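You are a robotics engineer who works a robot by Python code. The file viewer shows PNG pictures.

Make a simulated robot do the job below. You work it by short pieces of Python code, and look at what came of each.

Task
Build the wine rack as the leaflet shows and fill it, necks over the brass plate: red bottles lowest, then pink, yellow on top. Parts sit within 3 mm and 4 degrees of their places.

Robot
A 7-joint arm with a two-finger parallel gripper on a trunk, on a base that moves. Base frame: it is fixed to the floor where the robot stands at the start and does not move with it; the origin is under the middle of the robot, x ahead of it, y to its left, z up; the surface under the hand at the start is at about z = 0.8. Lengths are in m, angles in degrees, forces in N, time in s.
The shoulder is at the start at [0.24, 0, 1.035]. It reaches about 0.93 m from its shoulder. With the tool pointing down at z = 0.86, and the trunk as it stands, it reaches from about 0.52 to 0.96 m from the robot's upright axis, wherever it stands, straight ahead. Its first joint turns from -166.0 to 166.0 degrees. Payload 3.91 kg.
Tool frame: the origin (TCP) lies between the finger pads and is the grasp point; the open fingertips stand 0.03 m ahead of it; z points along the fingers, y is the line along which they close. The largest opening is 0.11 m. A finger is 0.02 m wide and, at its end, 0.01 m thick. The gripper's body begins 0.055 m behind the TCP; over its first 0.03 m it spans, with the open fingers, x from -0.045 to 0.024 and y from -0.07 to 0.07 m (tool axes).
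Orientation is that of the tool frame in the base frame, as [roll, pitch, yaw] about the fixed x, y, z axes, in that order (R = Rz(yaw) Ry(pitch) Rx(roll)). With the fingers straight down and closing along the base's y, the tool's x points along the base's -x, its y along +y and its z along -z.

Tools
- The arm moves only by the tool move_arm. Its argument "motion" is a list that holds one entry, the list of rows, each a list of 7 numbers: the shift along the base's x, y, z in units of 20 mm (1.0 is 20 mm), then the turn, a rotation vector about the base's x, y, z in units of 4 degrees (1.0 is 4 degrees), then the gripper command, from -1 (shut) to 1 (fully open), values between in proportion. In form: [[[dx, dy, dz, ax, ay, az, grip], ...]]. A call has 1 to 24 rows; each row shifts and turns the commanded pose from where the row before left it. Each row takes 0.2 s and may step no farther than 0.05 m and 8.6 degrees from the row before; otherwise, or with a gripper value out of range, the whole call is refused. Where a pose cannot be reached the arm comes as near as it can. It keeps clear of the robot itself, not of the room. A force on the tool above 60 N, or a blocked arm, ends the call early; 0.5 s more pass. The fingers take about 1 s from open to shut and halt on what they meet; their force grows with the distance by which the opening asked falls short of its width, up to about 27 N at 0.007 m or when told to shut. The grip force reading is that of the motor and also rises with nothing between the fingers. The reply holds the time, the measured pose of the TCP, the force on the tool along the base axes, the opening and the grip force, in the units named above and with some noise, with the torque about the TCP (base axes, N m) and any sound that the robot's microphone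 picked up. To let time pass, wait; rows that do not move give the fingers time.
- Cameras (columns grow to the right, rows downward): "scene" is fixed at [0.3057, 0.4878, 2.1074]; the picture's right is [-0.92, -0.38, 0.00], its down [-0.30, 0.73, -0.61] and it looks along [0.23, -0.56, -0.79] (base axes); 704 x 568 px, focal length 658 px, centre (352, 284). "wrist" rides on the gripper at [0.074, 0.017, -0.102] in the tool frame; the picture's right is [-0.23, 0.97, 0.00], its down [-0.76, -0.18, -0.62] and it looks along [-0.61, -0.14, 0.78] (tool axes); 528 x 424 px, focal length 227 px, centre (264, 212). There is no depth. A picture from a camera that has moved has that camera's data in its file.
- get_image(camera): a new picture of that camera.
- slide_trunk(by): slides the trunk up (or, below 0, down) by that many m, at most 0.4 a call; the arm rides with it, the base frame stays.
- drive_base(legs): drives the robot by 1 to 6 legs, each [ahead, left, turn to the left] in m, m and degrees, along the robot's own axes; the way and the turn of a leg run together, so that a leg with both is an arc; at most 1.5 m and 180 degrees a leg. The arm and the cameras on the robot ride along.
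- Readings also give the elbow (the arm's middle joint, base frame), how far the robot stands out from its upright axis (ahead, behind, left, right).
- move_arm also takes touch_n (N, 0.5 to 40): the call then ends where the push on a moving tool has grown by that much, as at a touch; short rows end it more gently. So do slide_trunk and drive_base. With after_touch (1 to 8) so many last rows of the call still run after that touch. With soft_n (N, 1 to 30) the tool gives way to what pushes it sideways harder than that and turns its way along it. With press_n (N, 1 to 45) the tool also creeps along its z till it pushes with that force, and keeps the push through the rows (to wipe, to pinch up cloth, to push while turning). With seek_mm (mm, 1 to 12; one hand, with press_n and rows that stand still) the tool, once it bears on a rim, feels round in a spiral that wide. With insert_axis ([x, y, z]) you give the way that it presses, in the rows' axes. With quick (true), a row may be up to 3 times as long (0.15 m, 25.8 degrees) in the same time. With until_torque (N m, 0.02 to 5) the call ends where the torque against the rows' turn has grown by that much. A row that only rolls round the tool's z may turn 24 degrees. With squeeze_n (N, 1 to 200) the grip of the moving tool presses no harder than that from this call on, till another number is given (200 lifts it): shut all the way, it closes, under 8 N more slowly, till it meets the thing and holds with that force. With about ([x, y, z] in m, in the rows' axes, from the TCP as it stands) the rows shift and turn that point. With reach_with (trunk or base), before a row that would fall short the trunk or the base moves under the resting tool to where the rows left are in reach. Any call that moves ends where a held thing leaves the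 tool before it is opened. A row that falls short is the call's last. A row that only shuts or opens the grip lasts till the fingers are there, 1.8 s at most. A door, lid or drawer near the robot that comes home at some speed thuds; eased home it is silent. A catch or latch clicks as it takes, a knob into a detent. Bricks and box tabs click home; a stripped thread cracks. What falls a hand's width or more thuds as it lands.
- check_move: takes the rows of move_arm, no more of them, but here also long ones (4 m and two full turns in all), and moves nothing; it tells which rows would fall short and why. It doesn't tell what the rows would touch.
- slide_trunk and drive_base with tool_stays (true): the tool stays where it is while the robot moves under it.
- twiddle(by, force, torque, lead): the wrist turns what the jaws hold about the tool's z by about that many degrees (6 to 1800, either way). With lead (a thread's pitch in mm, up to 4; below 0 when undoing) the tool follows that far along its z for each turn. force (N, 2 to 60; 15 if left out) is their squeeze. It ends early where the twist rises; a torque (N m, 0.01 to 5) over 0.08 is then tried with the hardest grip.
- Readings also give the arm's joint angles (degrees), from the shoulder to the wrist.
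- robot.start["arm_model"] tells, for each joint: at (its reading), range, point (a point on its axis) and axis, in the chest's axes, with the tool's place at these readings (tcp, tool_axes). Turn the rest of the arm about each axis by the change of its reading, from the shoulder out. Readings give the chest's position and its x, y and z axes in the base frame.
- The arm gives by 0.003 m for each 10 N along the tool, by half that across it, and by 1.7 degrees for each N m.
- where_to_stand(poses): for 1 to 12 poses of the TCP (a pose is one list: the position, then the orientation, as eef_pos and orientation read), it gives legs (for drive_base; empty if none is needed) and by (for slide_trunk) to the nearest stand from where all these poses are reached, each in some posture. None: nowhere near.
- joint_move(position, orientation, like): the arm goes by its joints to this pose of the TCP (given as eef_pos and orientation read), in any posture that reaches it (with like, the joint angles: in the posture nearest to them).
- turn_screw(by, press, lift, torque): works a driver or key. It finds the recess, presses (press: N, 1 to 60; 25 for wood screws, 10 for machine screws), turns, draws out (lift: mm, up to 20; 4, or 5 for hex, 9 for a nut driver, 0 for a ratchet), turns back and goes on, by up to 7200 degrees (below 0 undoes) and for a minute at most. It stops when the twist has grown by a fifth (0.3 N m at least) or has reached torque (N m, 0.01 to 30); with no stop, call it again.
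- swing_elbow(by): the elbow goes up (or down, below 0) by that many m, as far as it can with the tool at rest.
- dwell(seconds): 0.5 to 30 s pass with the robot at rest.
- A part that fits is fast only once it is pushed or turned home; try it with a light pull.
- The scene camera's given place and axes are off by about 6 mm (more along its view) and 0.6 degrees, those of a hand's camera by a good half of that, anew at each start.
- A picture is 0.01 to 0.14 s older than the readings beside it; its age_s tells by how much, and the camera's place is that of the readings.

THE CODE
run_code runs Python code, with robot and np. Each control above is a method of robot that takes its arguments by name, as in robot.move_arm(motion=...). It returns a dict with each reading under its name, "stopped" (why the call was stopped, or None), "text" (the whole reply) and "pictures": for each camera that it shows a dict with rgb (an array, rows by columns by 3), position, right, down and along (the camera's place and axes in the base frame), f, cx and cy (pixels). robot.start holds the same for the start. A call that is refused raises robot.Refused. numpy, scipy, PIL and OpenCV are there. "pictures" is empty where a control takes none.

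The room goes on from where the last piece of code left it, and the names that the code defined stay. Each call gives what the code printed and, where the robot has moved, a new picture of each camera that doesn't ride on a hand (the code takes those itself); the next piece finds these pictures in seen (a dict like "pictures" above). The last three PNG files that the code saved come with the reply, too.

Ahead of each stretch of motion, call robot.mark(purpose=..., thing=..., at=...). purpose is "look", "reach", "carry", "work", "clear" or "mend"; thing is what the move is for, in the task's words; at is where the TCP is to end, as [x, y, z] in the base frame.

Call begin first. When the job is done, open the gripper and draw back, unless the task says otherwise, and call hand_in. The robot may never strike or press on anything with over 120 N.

Request:
begin()

```text
The code runs in /workdir/runs/start0.
time_s: 0.0
eef_pos: [0.395, -0.536, 1.0577]
orientation: [-180.0, 0.0, 180.0]
contact_force: [0.8, 0.5, -0.3]
ft_torque: [0.02, 0.0, 0.0]
gripper_width: 0.1104
grasp_force: 0.0
joint angles: [112.4, 99.2, -66.0, 78.0, 94.6, -115.2, -31.4]
elbow: [0.1316, -0.3415, 1.1071]
trunk travel left (down, up): [-0.55, 0.132]
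robot x, y, heading: [-0.0027, -0.0041, -0.0]
stands out: [0.445, 0.34, 0.34, 0.608]
chest position: [0.14, 0.0009, 1.0347]
chest axes: [[1.0, 0.0, 0.0], [0.0, 1.0, 0.0], [0.0, 0.0, 1.0]]
at 0 s; pictures: scene
```

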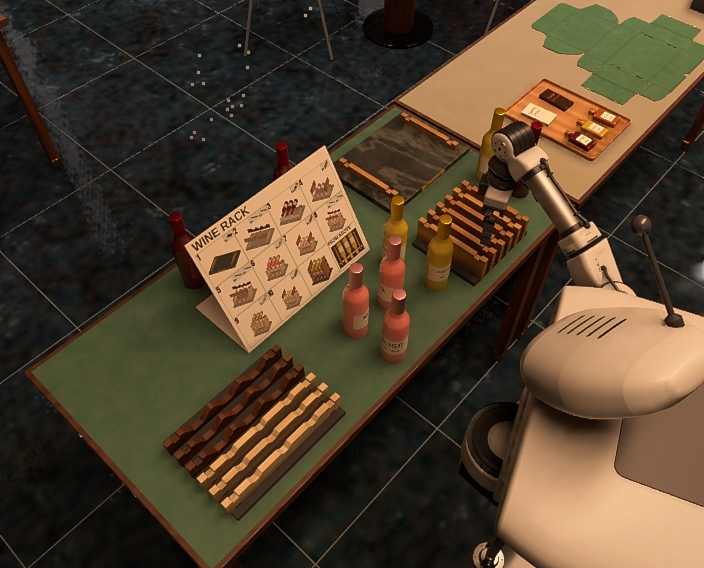

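```python
import cv2, json
from PIL import Image
print({k:(v if k not in('pictures',) else list(v.keys())) for k,v in robot.start.items()})
s=robot.get_image(camera='scene'); w=robot.get_image(camera='wrist')
print(s['text']); 
sp=s['pictures']['scene']; wp=w['pictures']['wrist']
for p in (sp,wp): print({k:v for k,v in p.items() if k!='rgb'})
def crop(p,box,sc,name):
    im=Image.fromarray(p['rgb'] if isinstance(p,dict) else p).crop(box)
    im=im.resize((int(im.width*sc),int(im.height*sc)),Image.LANCZOS); im.save(name)
crop(sp,(180,135,380,360),5,'a.png')
crop(sp,(320,90,570,310),5,'b.png')
crop(wp,(0,0,528,424),2,'c.png')
```

```text
{'stopped': None, 'text': 'time_s: 0.0\neef_pos: [0.395, -0.536, 1.0577]\norientation: [-180.0, 0.0, 180.0]\ncontact_force: [0.8, 0.5, -0.3]\nft_torque: [0.02, 0.0, 0.0]\ngripper_width: 0.1104\ngrasp_force: 0.0\njoint angles: [112.4, 99.2, -66.0, 78.0, 94.6, -115.2, -31.4]\nelbow: [0.1316, -0.3415, 1.1071]\ntrunk travel left (down, up): [-0.55, 0.132]\nrobot x, y, heading: [-0.0027, -0.0041, -0.0]\nstands out: [0.445, 0.34, 0.34, 0.608]\nchest position: [0.14, 0.0009, 1.0347]\nchest axes: [[1.0, 0.0, 0.0], [0.0, 1.0, 0.0], [0.0, 0.0, 1.0]]', 'time_s': 0.0, 'eef_pos': [0.395, -0.536, 1.0577], 'orientation': [-180.0, 0.0, 180.0], 'contact_force': [0.8, 0.5, -0.3], 'ft_torque': [0.02, 0.0, 0.0], 'gripper_width': 0.1104, 'grasp_force': 0.0, 'joint angles': [112.4, 99.2, -66.0, 78.0, 94.6, -115.2, -31.4], 'elbow': [0.1316, -0.3415, 1.1071], 'trunk travel left (down, up)': [-0.55, 0.132], 'robot x, y, heading': [-0.0027, -0.0041, -0.0], 'stands out': [0.445, 0.34, 0.34, 0.608], 'chest position': [0.14, 0.0009, 1.0347], 'chest axes': [[1.0, 0.0, 0.0], [0.0, 1.0, 0.0], [0.0, 0.0, 1.0]], 'pictures': ['scene', 'wrist'], 'arm_model': {'at': [112.42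, 99.16, -66.04, 78.03, 94.6, -115.17, -31.41], 'range': [[-164.0, 164.0], [-66.0, 124.0], [-147.0, 147.0], [2.0, 147.0], [-164.0, 164.0], [-115.0, 115.0], [-172.0, 172.0]], 'point': [[0.1, 0.0, 0.1], [0.1, 0.0, 0.0], [0.0593, -0.0986, 0.0172], [-0.0049, -0.3387, 0.0714], [0.0648, -0.4225, 0.123], [0.2539, -0.5379, 0.2271], [0.2539, -0.5379, 0.1571]], 'axis': [[0.0, 0.0, -1.0], [-0.9244, 0.3813, 0.0], [-0.3765, -0.9126, 0.1592], [-0.3199, 0.2893, 0.9022], [0.7725, -0.4717, 0.4252], [-0.5212, -0.8535, 0.0], [0.0, 0.0, -1.0]], 'slides': [False, False, False, False, False, False, False], 'tcp': [0.2539, -0.5379, 0.0221], 'tool_axes': [[-1.0, -0.0001, 0.0], [-0.0001, 1.0, 0.0], [0.0, 0.0, -1.0]]}}
taken
{'position': array([0.3057, 0.4878, 2.1074]), 'right': array([-0.9237, -0.3832,  0.    ]), 'down': array([-0.3045,  0.734 , -0.607 ]), 'along': array([ 0.2326, -0.5607, -0.7947]), 'f': 657.8, 'cx': 352.0, 'cy': 284.0, 'age_s': 0.09}
{'position': array([ 0.3195, -0.5203,  1.1592]), 'right': array([0.2272, 0.9739, 0.0014]), 'down': array([ 0.7611, -0.1785,  0.6235]), 'along': array([ 0.6074, -0.1406, -0.7818]), 'f': 227.0, 'cx': 264.0, 'cy': 212.0, 'age_s': 0.091}
at 0 s; pictures: a.png, b.png, c.png
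```

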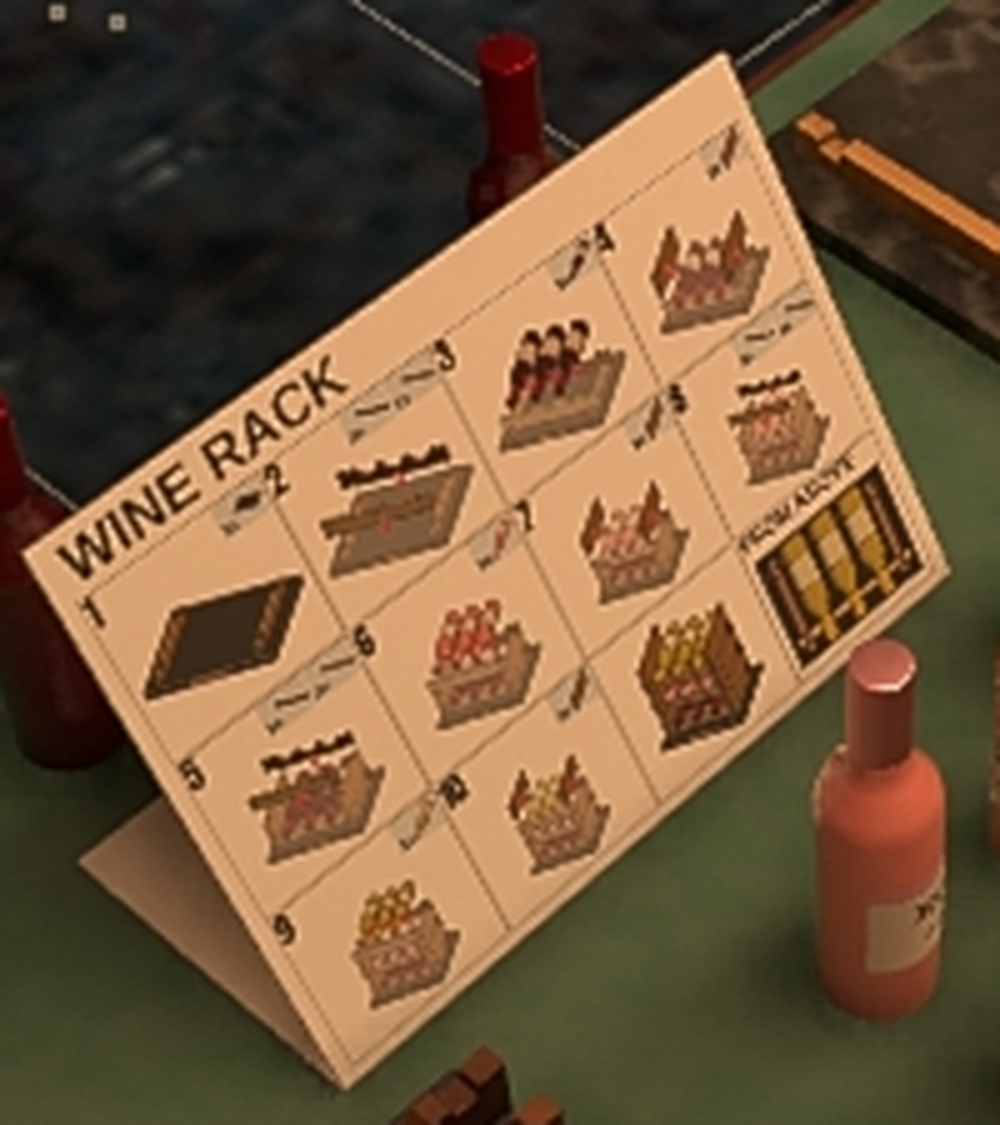

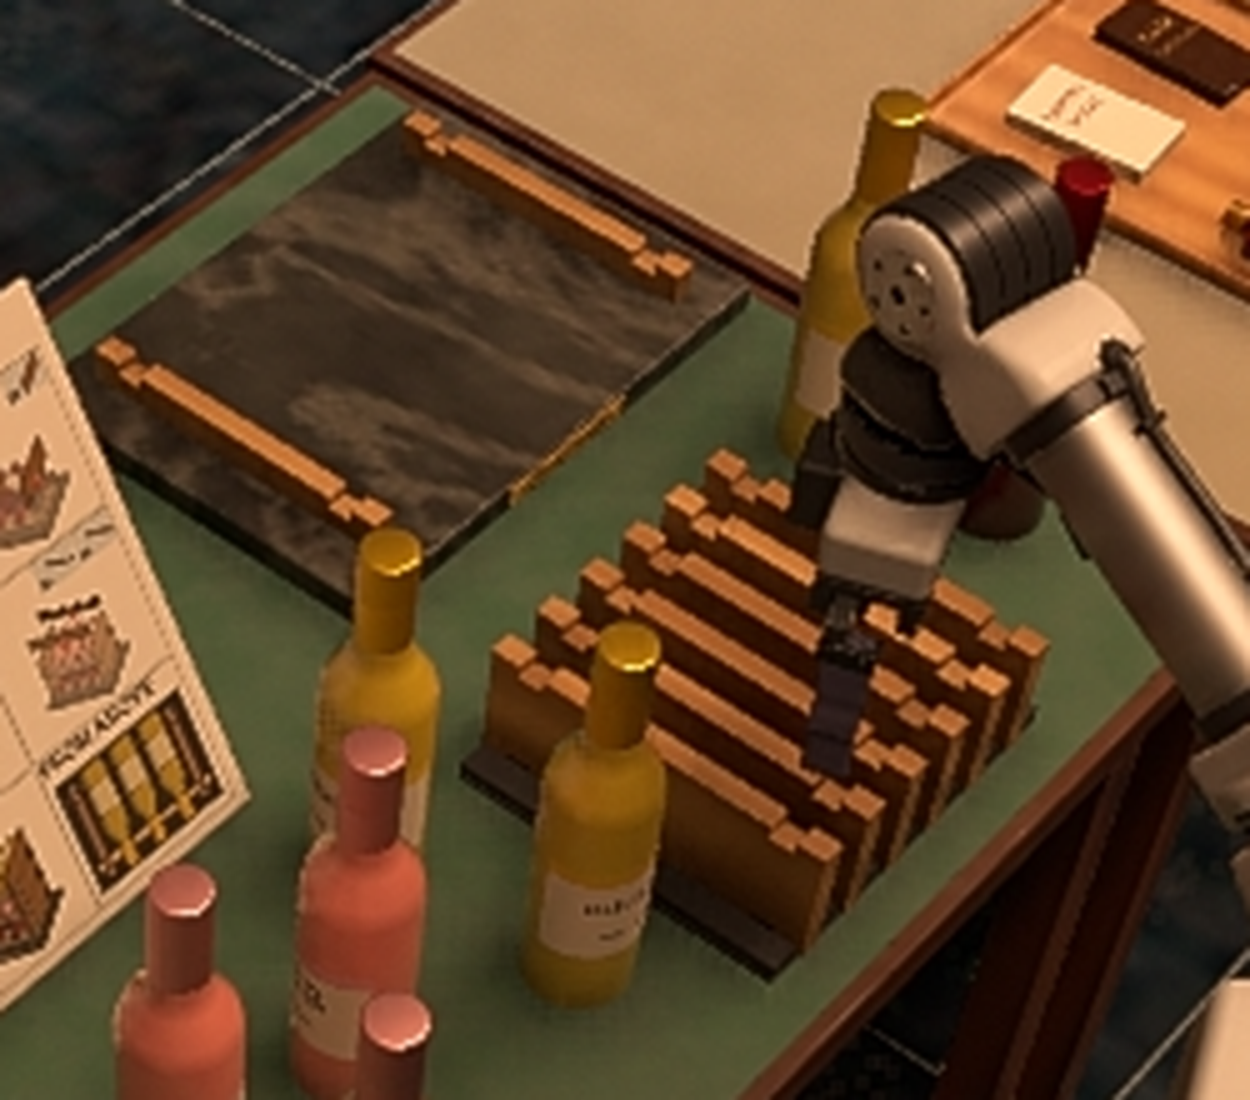

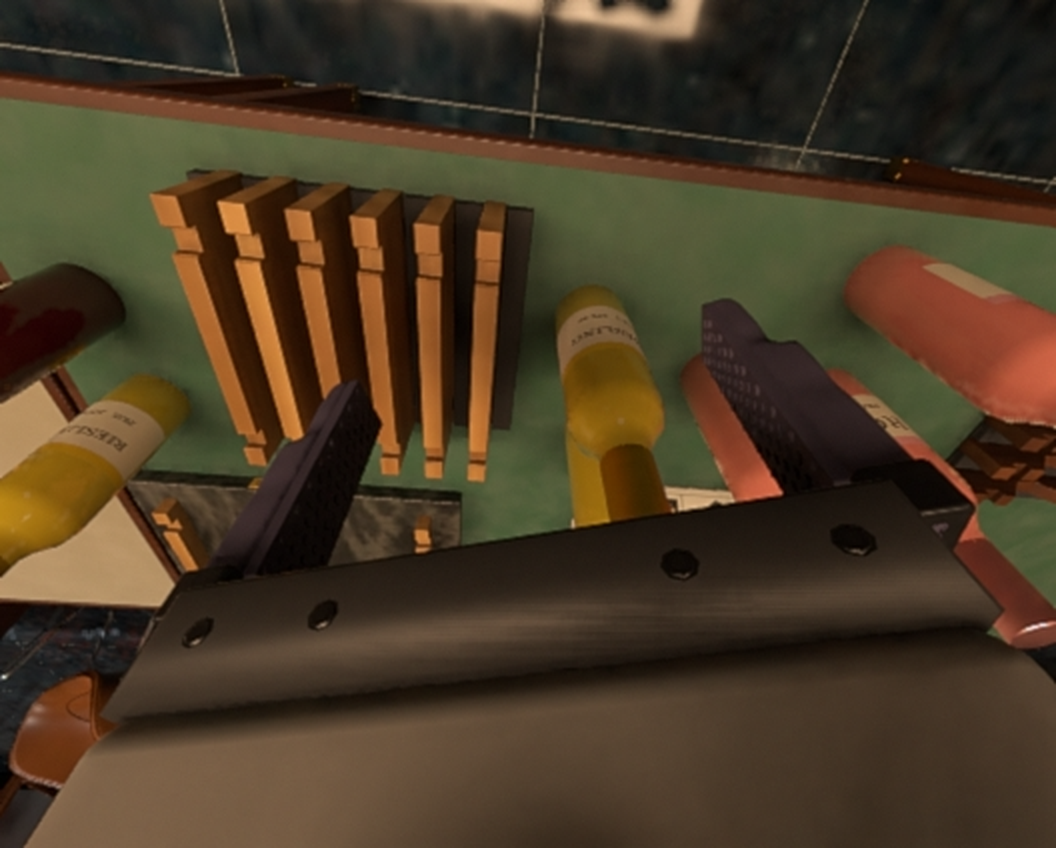

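```python
def grab(cam,n=8):
    ps=[robot.get_image(camera=cam)['pictures'][cam] for _ in range(n)]
    p=dict(ps[-1]); p['rgb']=np.clip(np.mean([q['rgb'].astype(float) for q in ps],0)+.5,0,255).astype(np.uint8)
    for k in ('position','right','down','along'): p[k]=np.mean([np.array(q[k]) for q in ps],0)
    return p
S0=grab('scene',16); W0=grab('wrist',8)
def proj(p,P):
    P=np.asarray(P,float); d=P-p['position']
    z=d@p['along']; return np.stack([p['cx']+p['f']*(d@p['right'])/z, p['cy']+p['f']*(d@p['down'])/z],-1)
def ray(p,u,v):
    d=p['along']+p['right']*(u-p['cx'])/p['f']+p['down']*(v-p['cy'])/p['f']; return d/np.linalg.norm(d)
def bp(p,u,v,z):
    d=ray(p,u,v); return p['position']+d*(z-p['position'][2])/d[2]
def ortho(p,x0,x1,y0,y1,z,res,name=None,gam=1.0):
    # picture: up=+x, left=+y
    xs=np.arange(x1,x0,-res); ys=np.arange(y1,y0,-res)
    X,Y=np.meshgrid(xs,ys,indexing='ij')
    uv=proj(p,np.stack([X,Y,np.full_like(X,z)],-1)).astype(np.float32)
    im=cv2.remap(p['rgb'],uv[...,0]-.5,uv[...,1]-.5,cv2.INTER_CUBIC)
    im=(255*(im/255.)**gam).astype(np.uint8)
    if name: Image.fromarray(im).save(name)
    return im
src=np.float32([[180+22/5,135+552/5],[180+724/5,135+52/5],[180+950/5,135+572/5],[180+345/5,135+1090/5]])-.5
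H=cv2.getPerspectiveTransform(src,np.float32([[0,0],[1500,0],[1500,1150],[0,1150]]))
im=cv2.warpPerspective(S0['rgb'],H,(1500,1150),flags=cv2.INTER_LANCZOS4)
Image.fromarray(im).save('a.png')
ortho(S0,0.2,1.1,-1.1,0.45,0.8,0.001,'b.png',0.7)
crop(S0,(150,330,360,530),6,'c.png')
print(robot.get_image(camera='scene').keys())
```

```text
dict_keys(['stopped', 'text', 'taken', 'pictures'])
at 0 s; pictures: a.png, b.png, c.png
```

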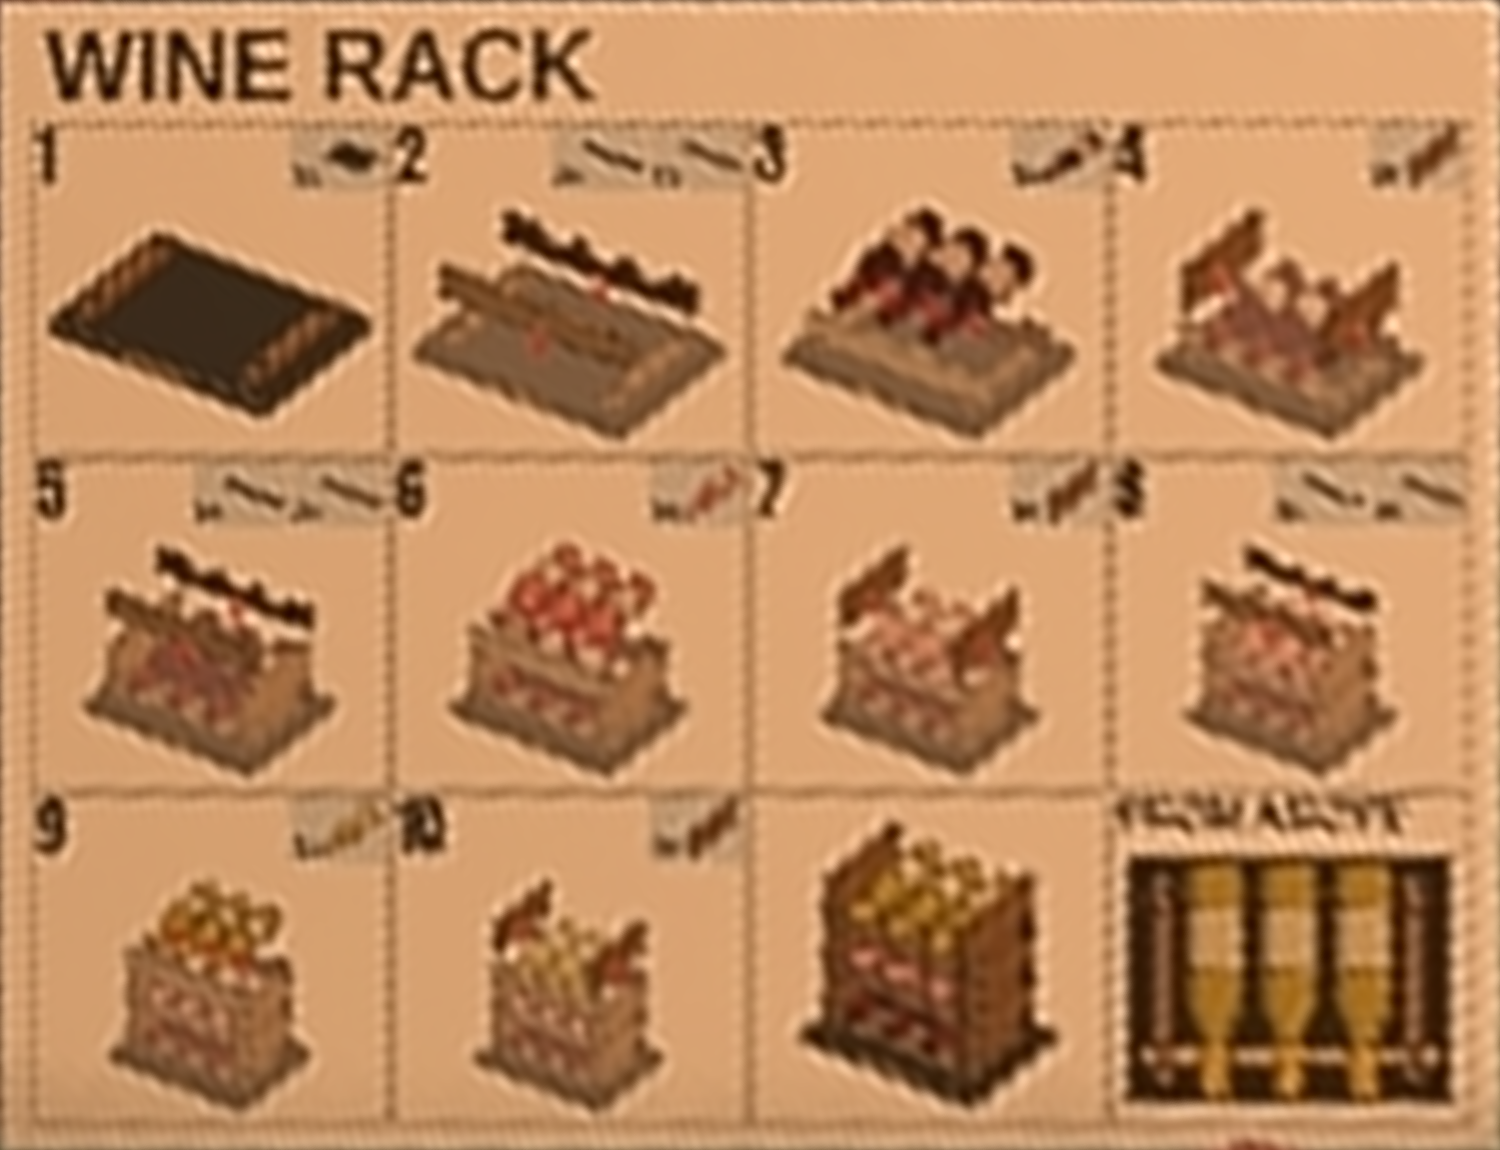

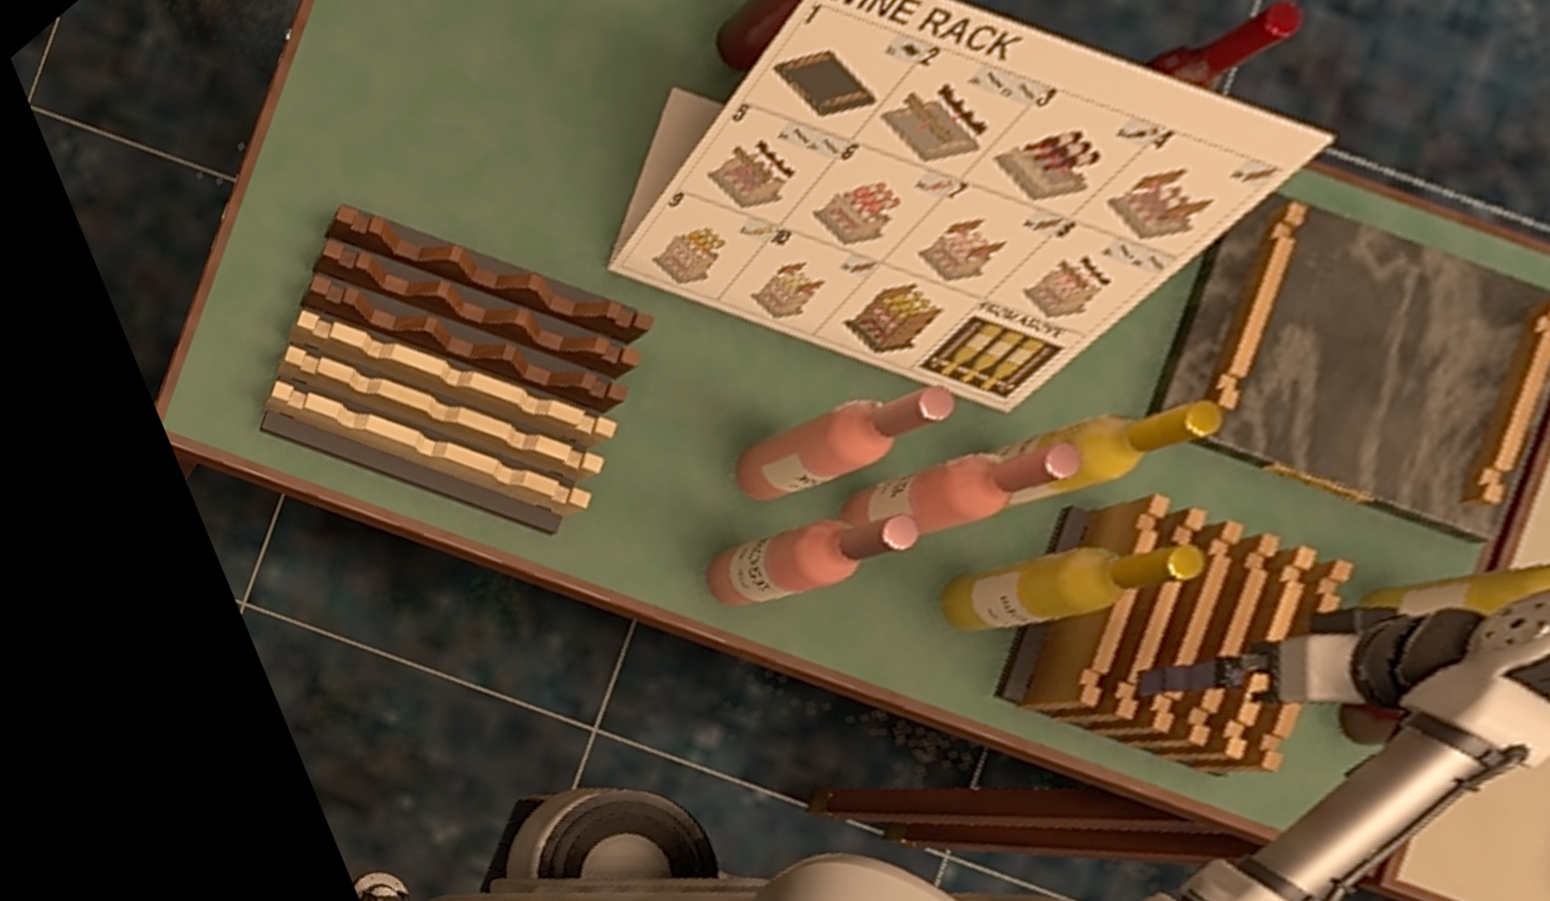

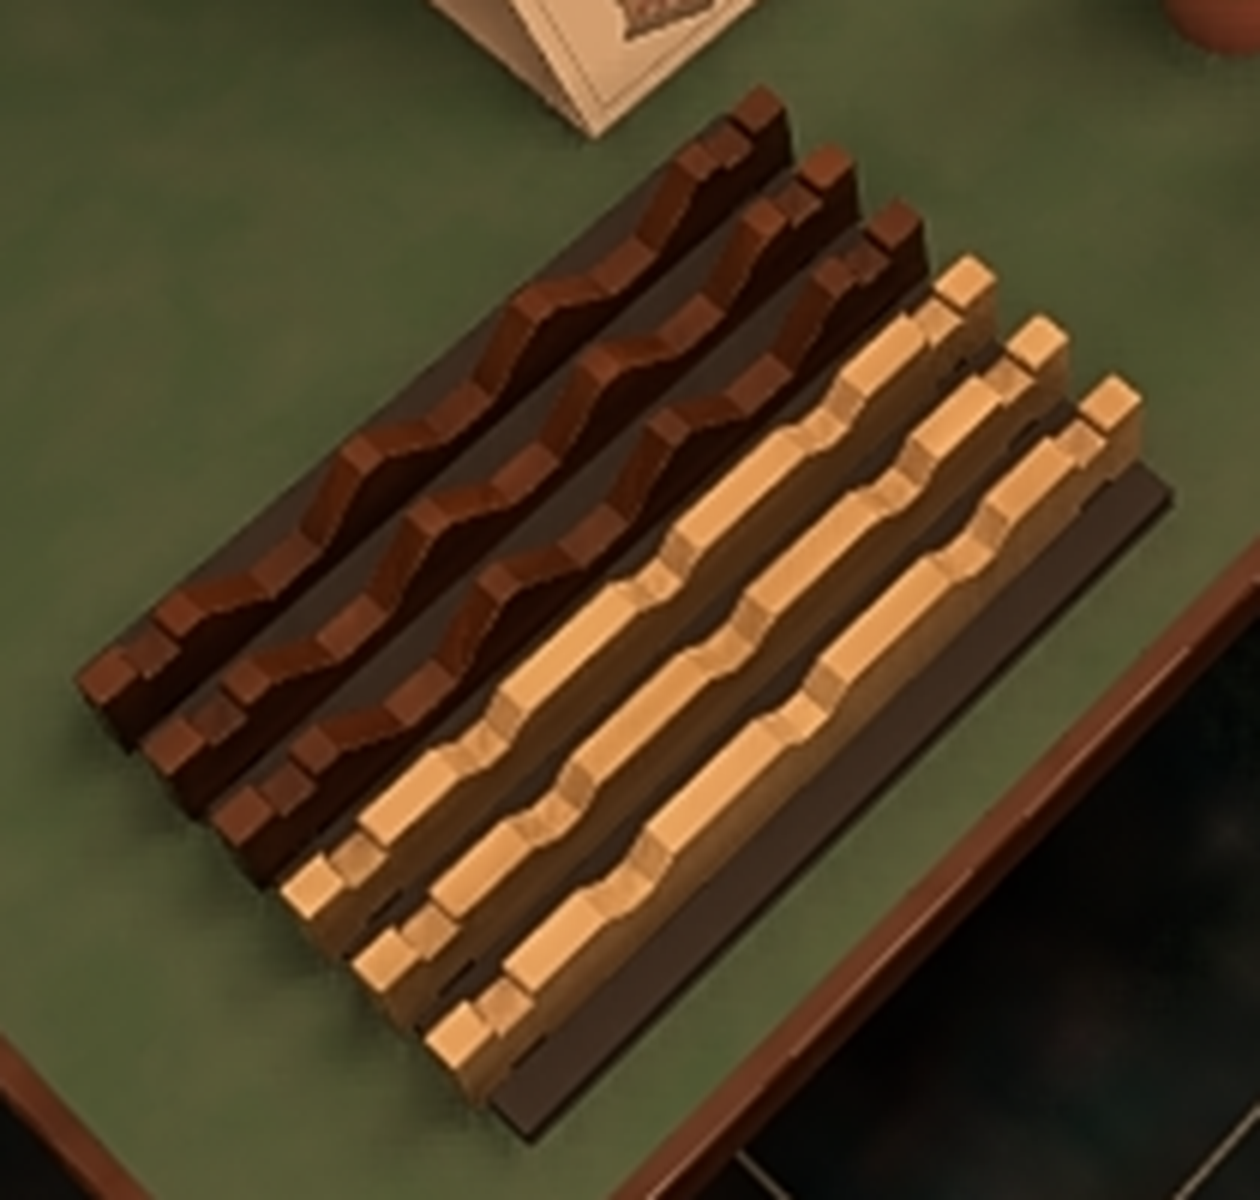

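```python
from PIL import ImageDraw
def zoom(p,box,sc,name,gam=0.75,pts=None,lines=None,tick=10):
    rgb=p['rgb'] if isinstance(p,dict) else p
    x0,y0,x1,y1=box
    a=(255*(rgb/255.)**gam).astype(np.uint8)
    im=Image.fromarray(a).crop(box).resize((int((x1-x0)*sc),int((y1-y0)*sc)),Image.BICUBIC)
    d=ImageDraw.Draw(im)
    for x in range((x0//tick+1)*tick,x1,tick):
        d.line([((x-x0)*sc,0),((x-x0)*sc,6)],fill=(0,255,255)); d.text(((x-x0)*sc-8,7),str(x),fill=(0,255,255))
    for y in range((y0//tick+1)*tick,y1,tick):
        d.line([(0,(y-y0)*sc),(6,(y-y0)*sc)],fill=(0,255,255)); d.text((8,(y-y0)*sc-5),str(y),fill=(0,255,255))
    if pts is not None:
        for u,v in proj(p,np.array(pts)).reshape(-1,2):
            X,Y=(u-x0)*sc,(v-y0)*sc; d.ellipse([X-2,Y-2,X+2,Y+2],outline=(0,255,255))
    if lines is not None:
        for L in lines:
            L=np.array(L)
            if ((L-p['position'])@p['along']).min()<0.02: continue
            uv=proj(p,L); d.line([((u-x0)*sc,(v-y0)*sc) for u,v in uv],fill=(0,255,255))
    im.save(name)
zoom(W0,(60,70,280,290),6,'a.png')
zoom(S0,(405,170,545,295),10,'b.png')
zoom(S0,(325,100,480,220),9,'c.png')
```

```text
at 0 s; pictures: a.png, b.png, c.png
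```

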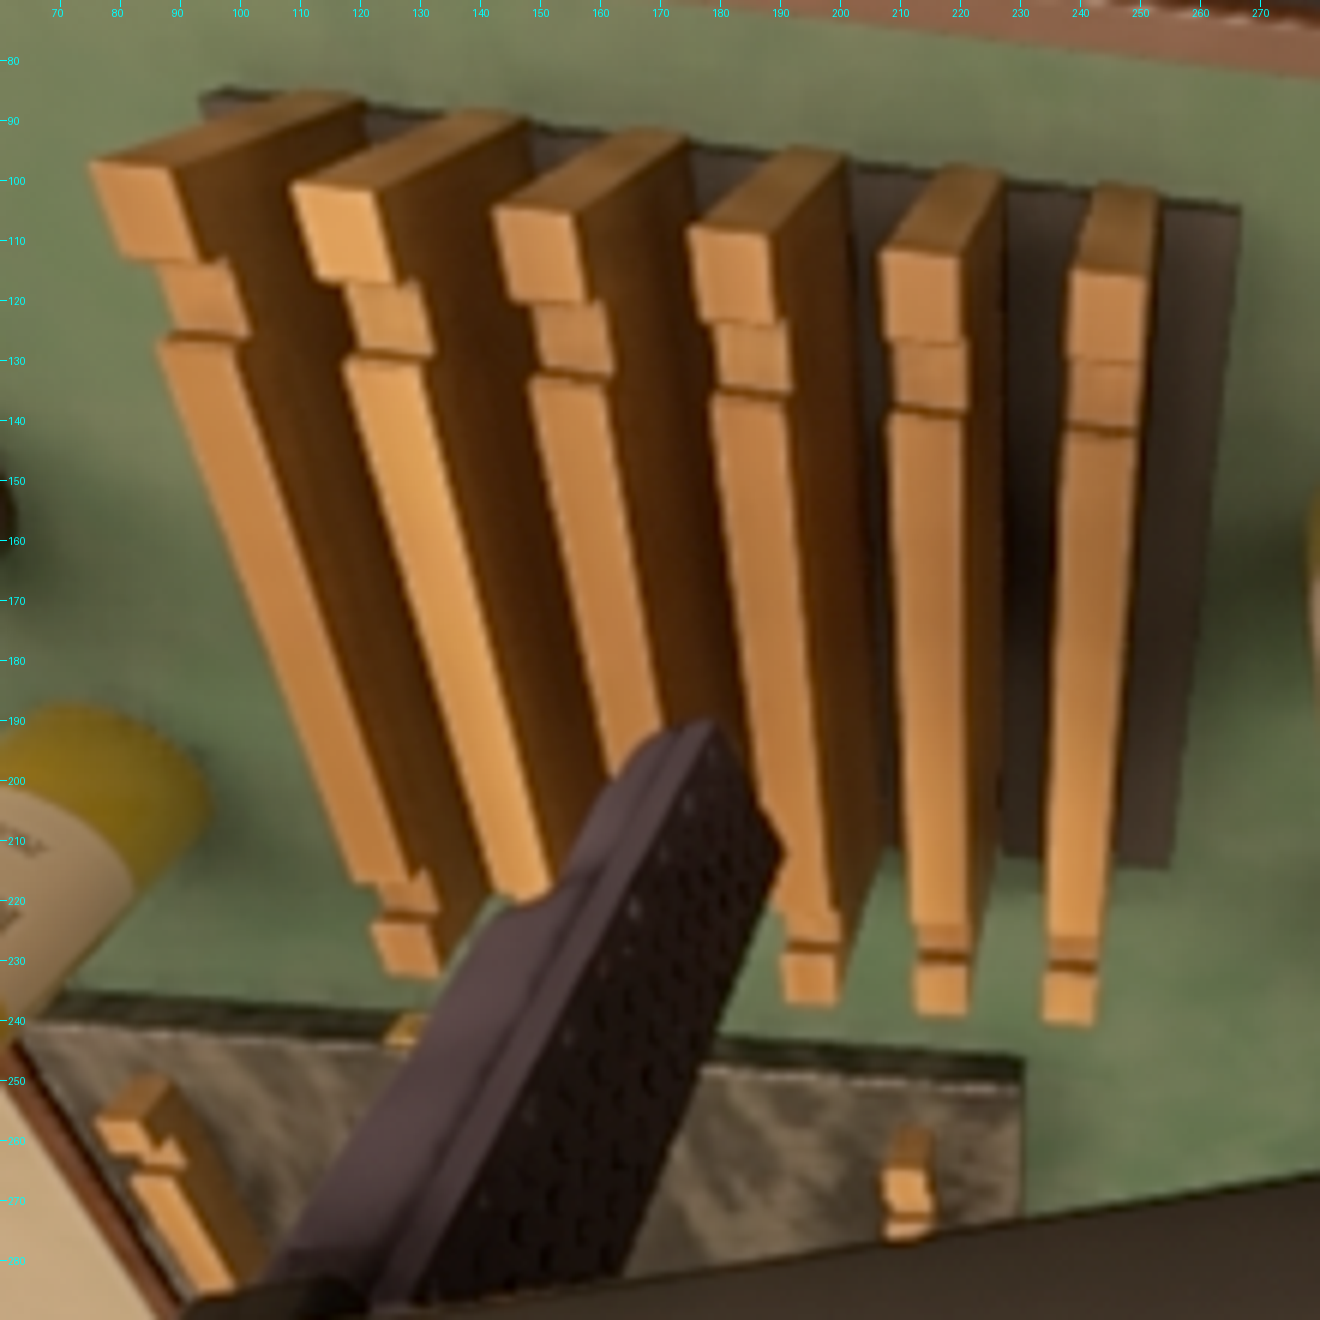

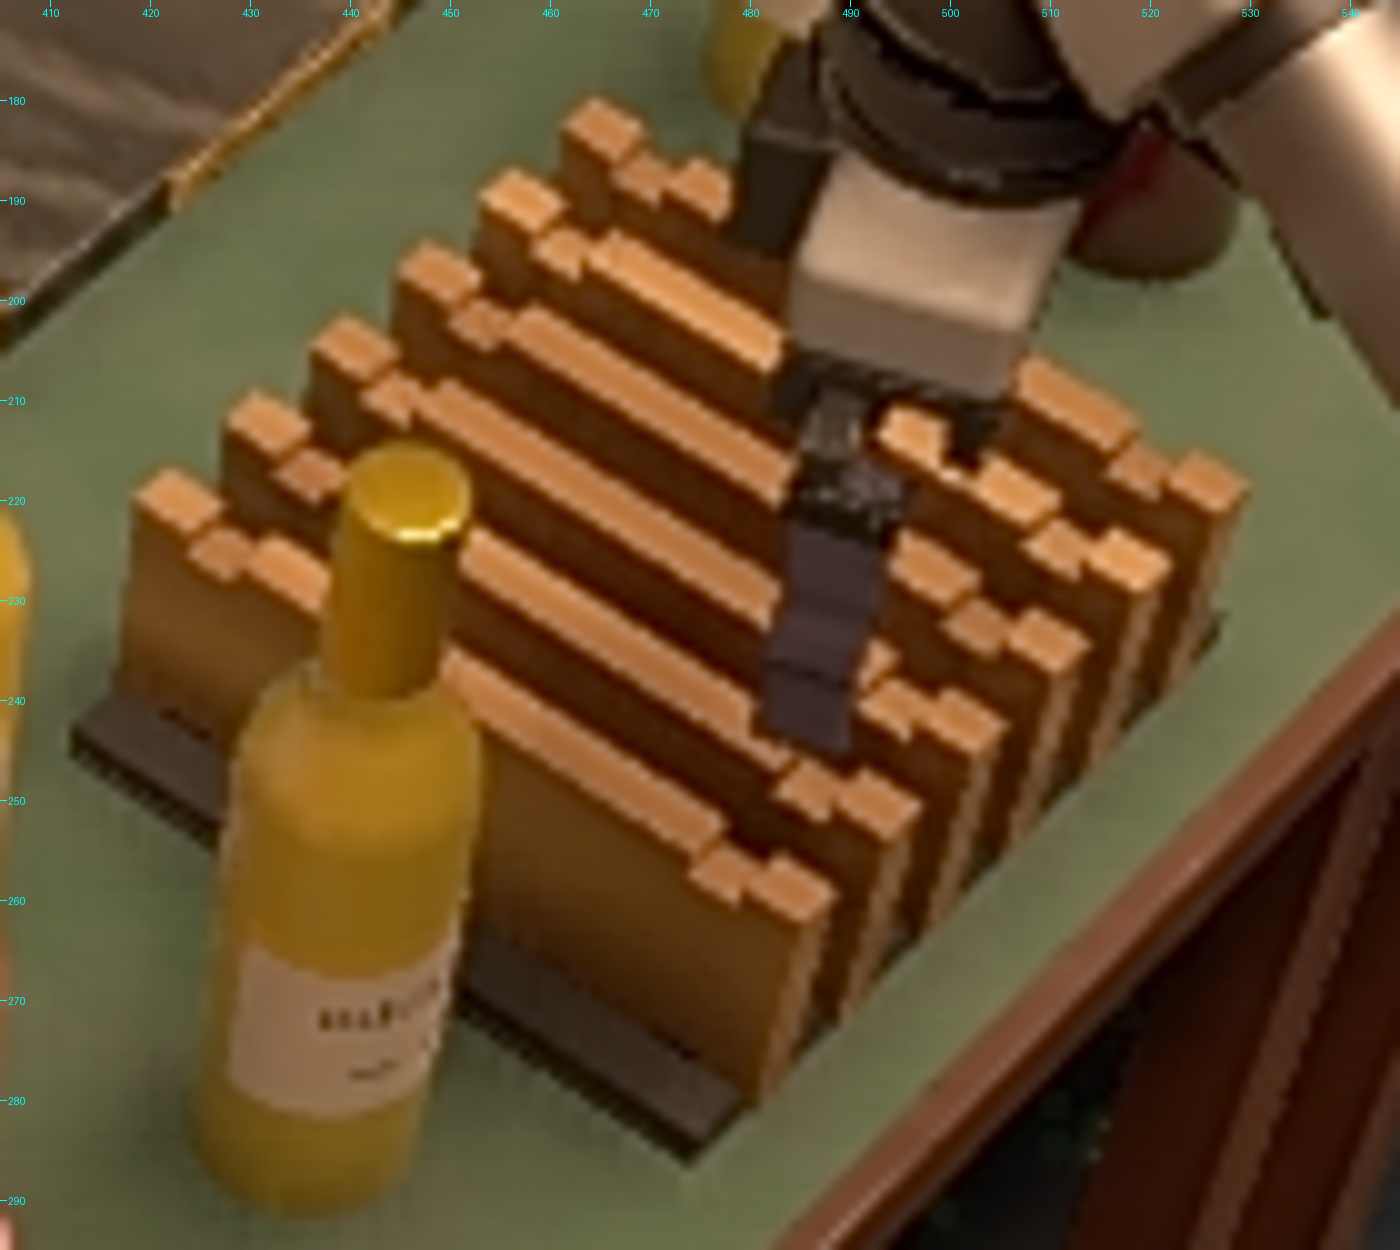

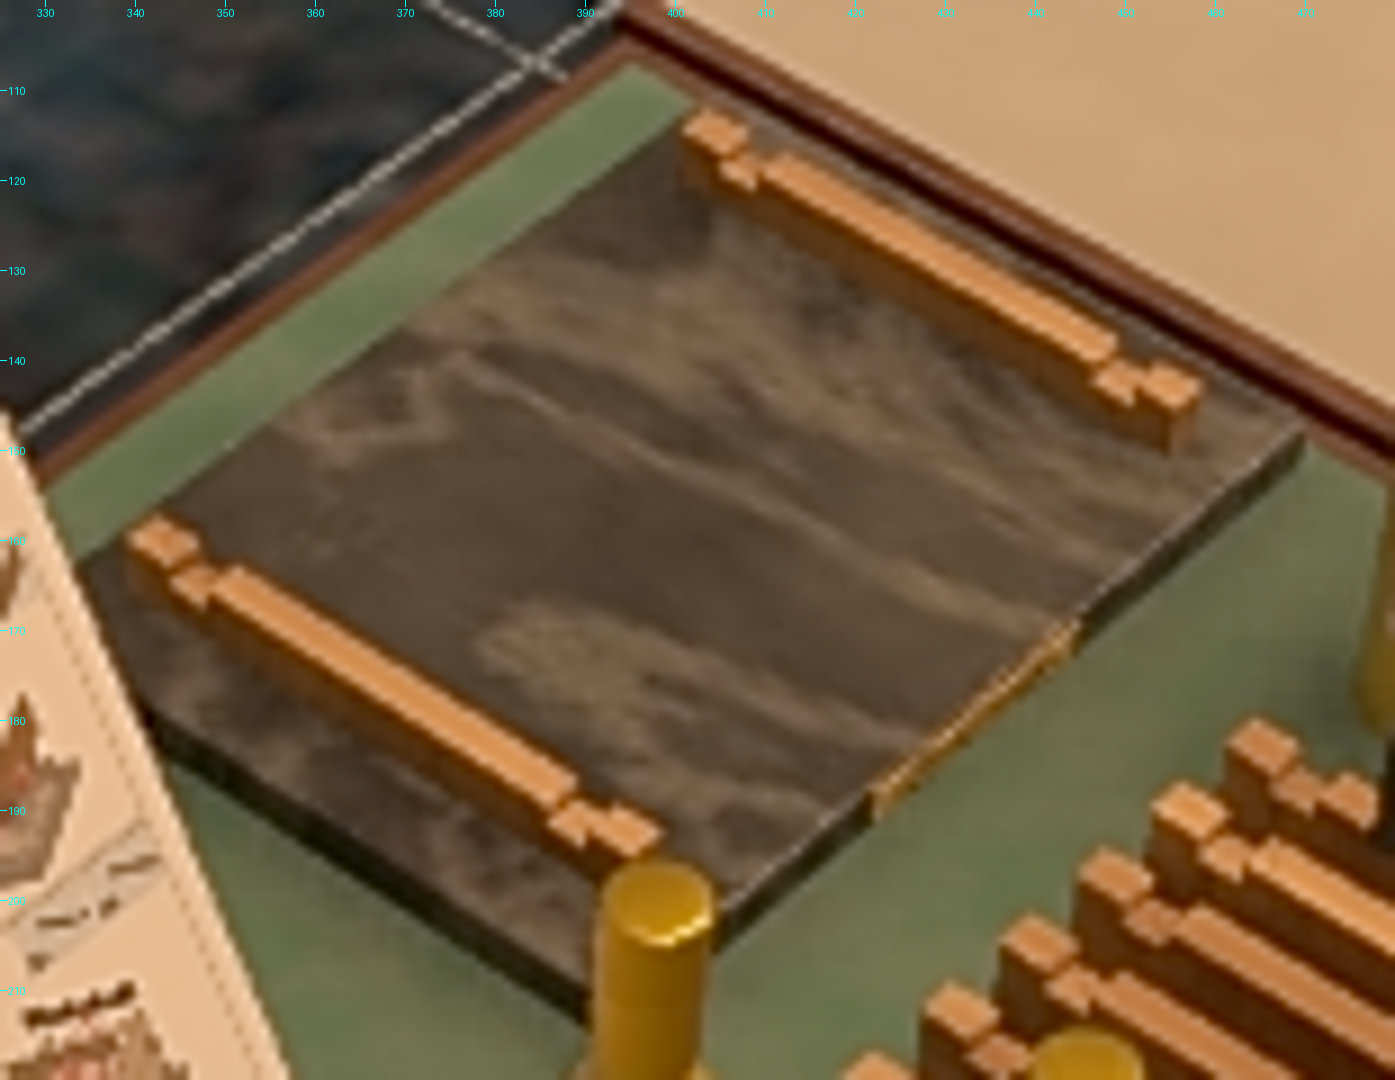

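```python
np.set_printoptions(precision=4,suppress=True,linewidth=160)
def tri(obs):
    A=np.zeros((3,3));b=np.zeros(3)
    for p,(u,v) in obs:
        d=ray(p,u,v);M=np.eye(3)-np.outer(d,d);A+=M;b+=M@p['position']
    X=np.linalg.solve(A,b)
    return X,[proj(p,X)-np.array(uv) for p,uv in obs]
zw=lambda x,y:(60+x/6,70+y/6); zs=lambda x,y:(405+x/10,170+y/10); zc=lambda x,y:(325+x/9,100+y/9)
pairs={'n1':(zw(1105,316),zs(790,888)),'n2':(zw(922,297),zs(877,803)),'n3':(zw(734,276),zs(961,720)),'n4':(zw(540,254),zs(1046,641)),'n5':(zw(344,233),zs(1126,560)),'n6':(zw(146,212),zs(1206,482)),
'f1':(zw(1069,998),zs(178,500)),'f2':(zw(941,989),zs(268,422)),'f3':(zw(810,979),zs(354,346)),'f6':(zw(406,950),zs(603,128)),
'matNL':(zw(1241,210),zs(690,1145)),'matFL':(zw(1170,868),zs(70,735)),
'sillRn':(zw(124,1137),zc(1168,384)),'sillLn':(zw(906,1187),zc(625,830))}
for k,(a,b) in pairs.items():
    X,r=tri([(W0,a),(S0,b)]); print(k,X,r)
print('table corners')
for uv in [(26,373),(396,101),(207,578)]: print(bp(S0,*uv,0.8))
zoom(S0,(0,330,260,568),5,'a.png')
zoom(S0,(330,185,470,375),7,'b.png')
zoom(S0,(440,90,600,260),7,'c.png')
```

```text
n1 [ 0.3968 -0.5616  0.8902] [array([-0.0303,  1.7659]), array([0.6258, 0.5222])]
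n2 [ 0.3847 -0.594   0.8921] [array([0.0502, 1.5314]), array([0.5334, 0.4343])]
n3 [ 0.3727 -0.6263  0.8938] [array([0.1365, 1.4975]), array([0.5142, 0.4034])]
n4 [ 0.3604 -0.6587  0.8949] [array([0.1655, 1.0662]), array([0.3654, 0.2721])]
n5 [ 0.3486 -0.689   0.8987] [array([0.2615, 1.0815]), array([0.3681, 0.2525])]
n6 [ 0.3366 -0.7147  0.9068] [array([0.2594, 0.7299]), array([0.2513, 0.149 ])]
f1 [ 0.574  -0.6252  0.8879] [array([-0.8107,  1.3959]), array([0.2045, 1.0632])]
f2 [ 0.5615 -0.6585  0.8889] [array([-0.9087,  1.3795]), array([0.1423, 1.0689])]
f3 [ 0.5497 -0.6926  0.8886] [array([-1.028 ,  1.3459]), array([0.0698, 1.0731])]
f6 [ 0.5146 -0.7957  0.8872] [array([-1.3031,  0.9162]), array([-0.1904,  0.8703])]
matNL [ 0.4021 -0.5349  0.8177] [array([0.0348, 2.134 ]), array([0.9281, 0.6386])]
matFL [ 0.5889 -0.6014  0.818 ] [array([-0.3702,  0.8257]), array([0.2379, 0.6543])]
sillRn [ 0.5971 -0.9823  0.8495] [array([-1.4891,  0.5315]), array([-0.4857,  0.7665])]
sillLn [ 0.6856 -0.7252  0.8514] [array([-0.8899,  1.065 ]), array([-0.0398,  1.0805])]
table corners
[1.2737 0.083  0.8   ]
[ 0.8395 -1.1637  0.8   ]
[0.6738 0.3061 0.8   ]
at 0 s; pictures: a.png, b.png, c.png
```

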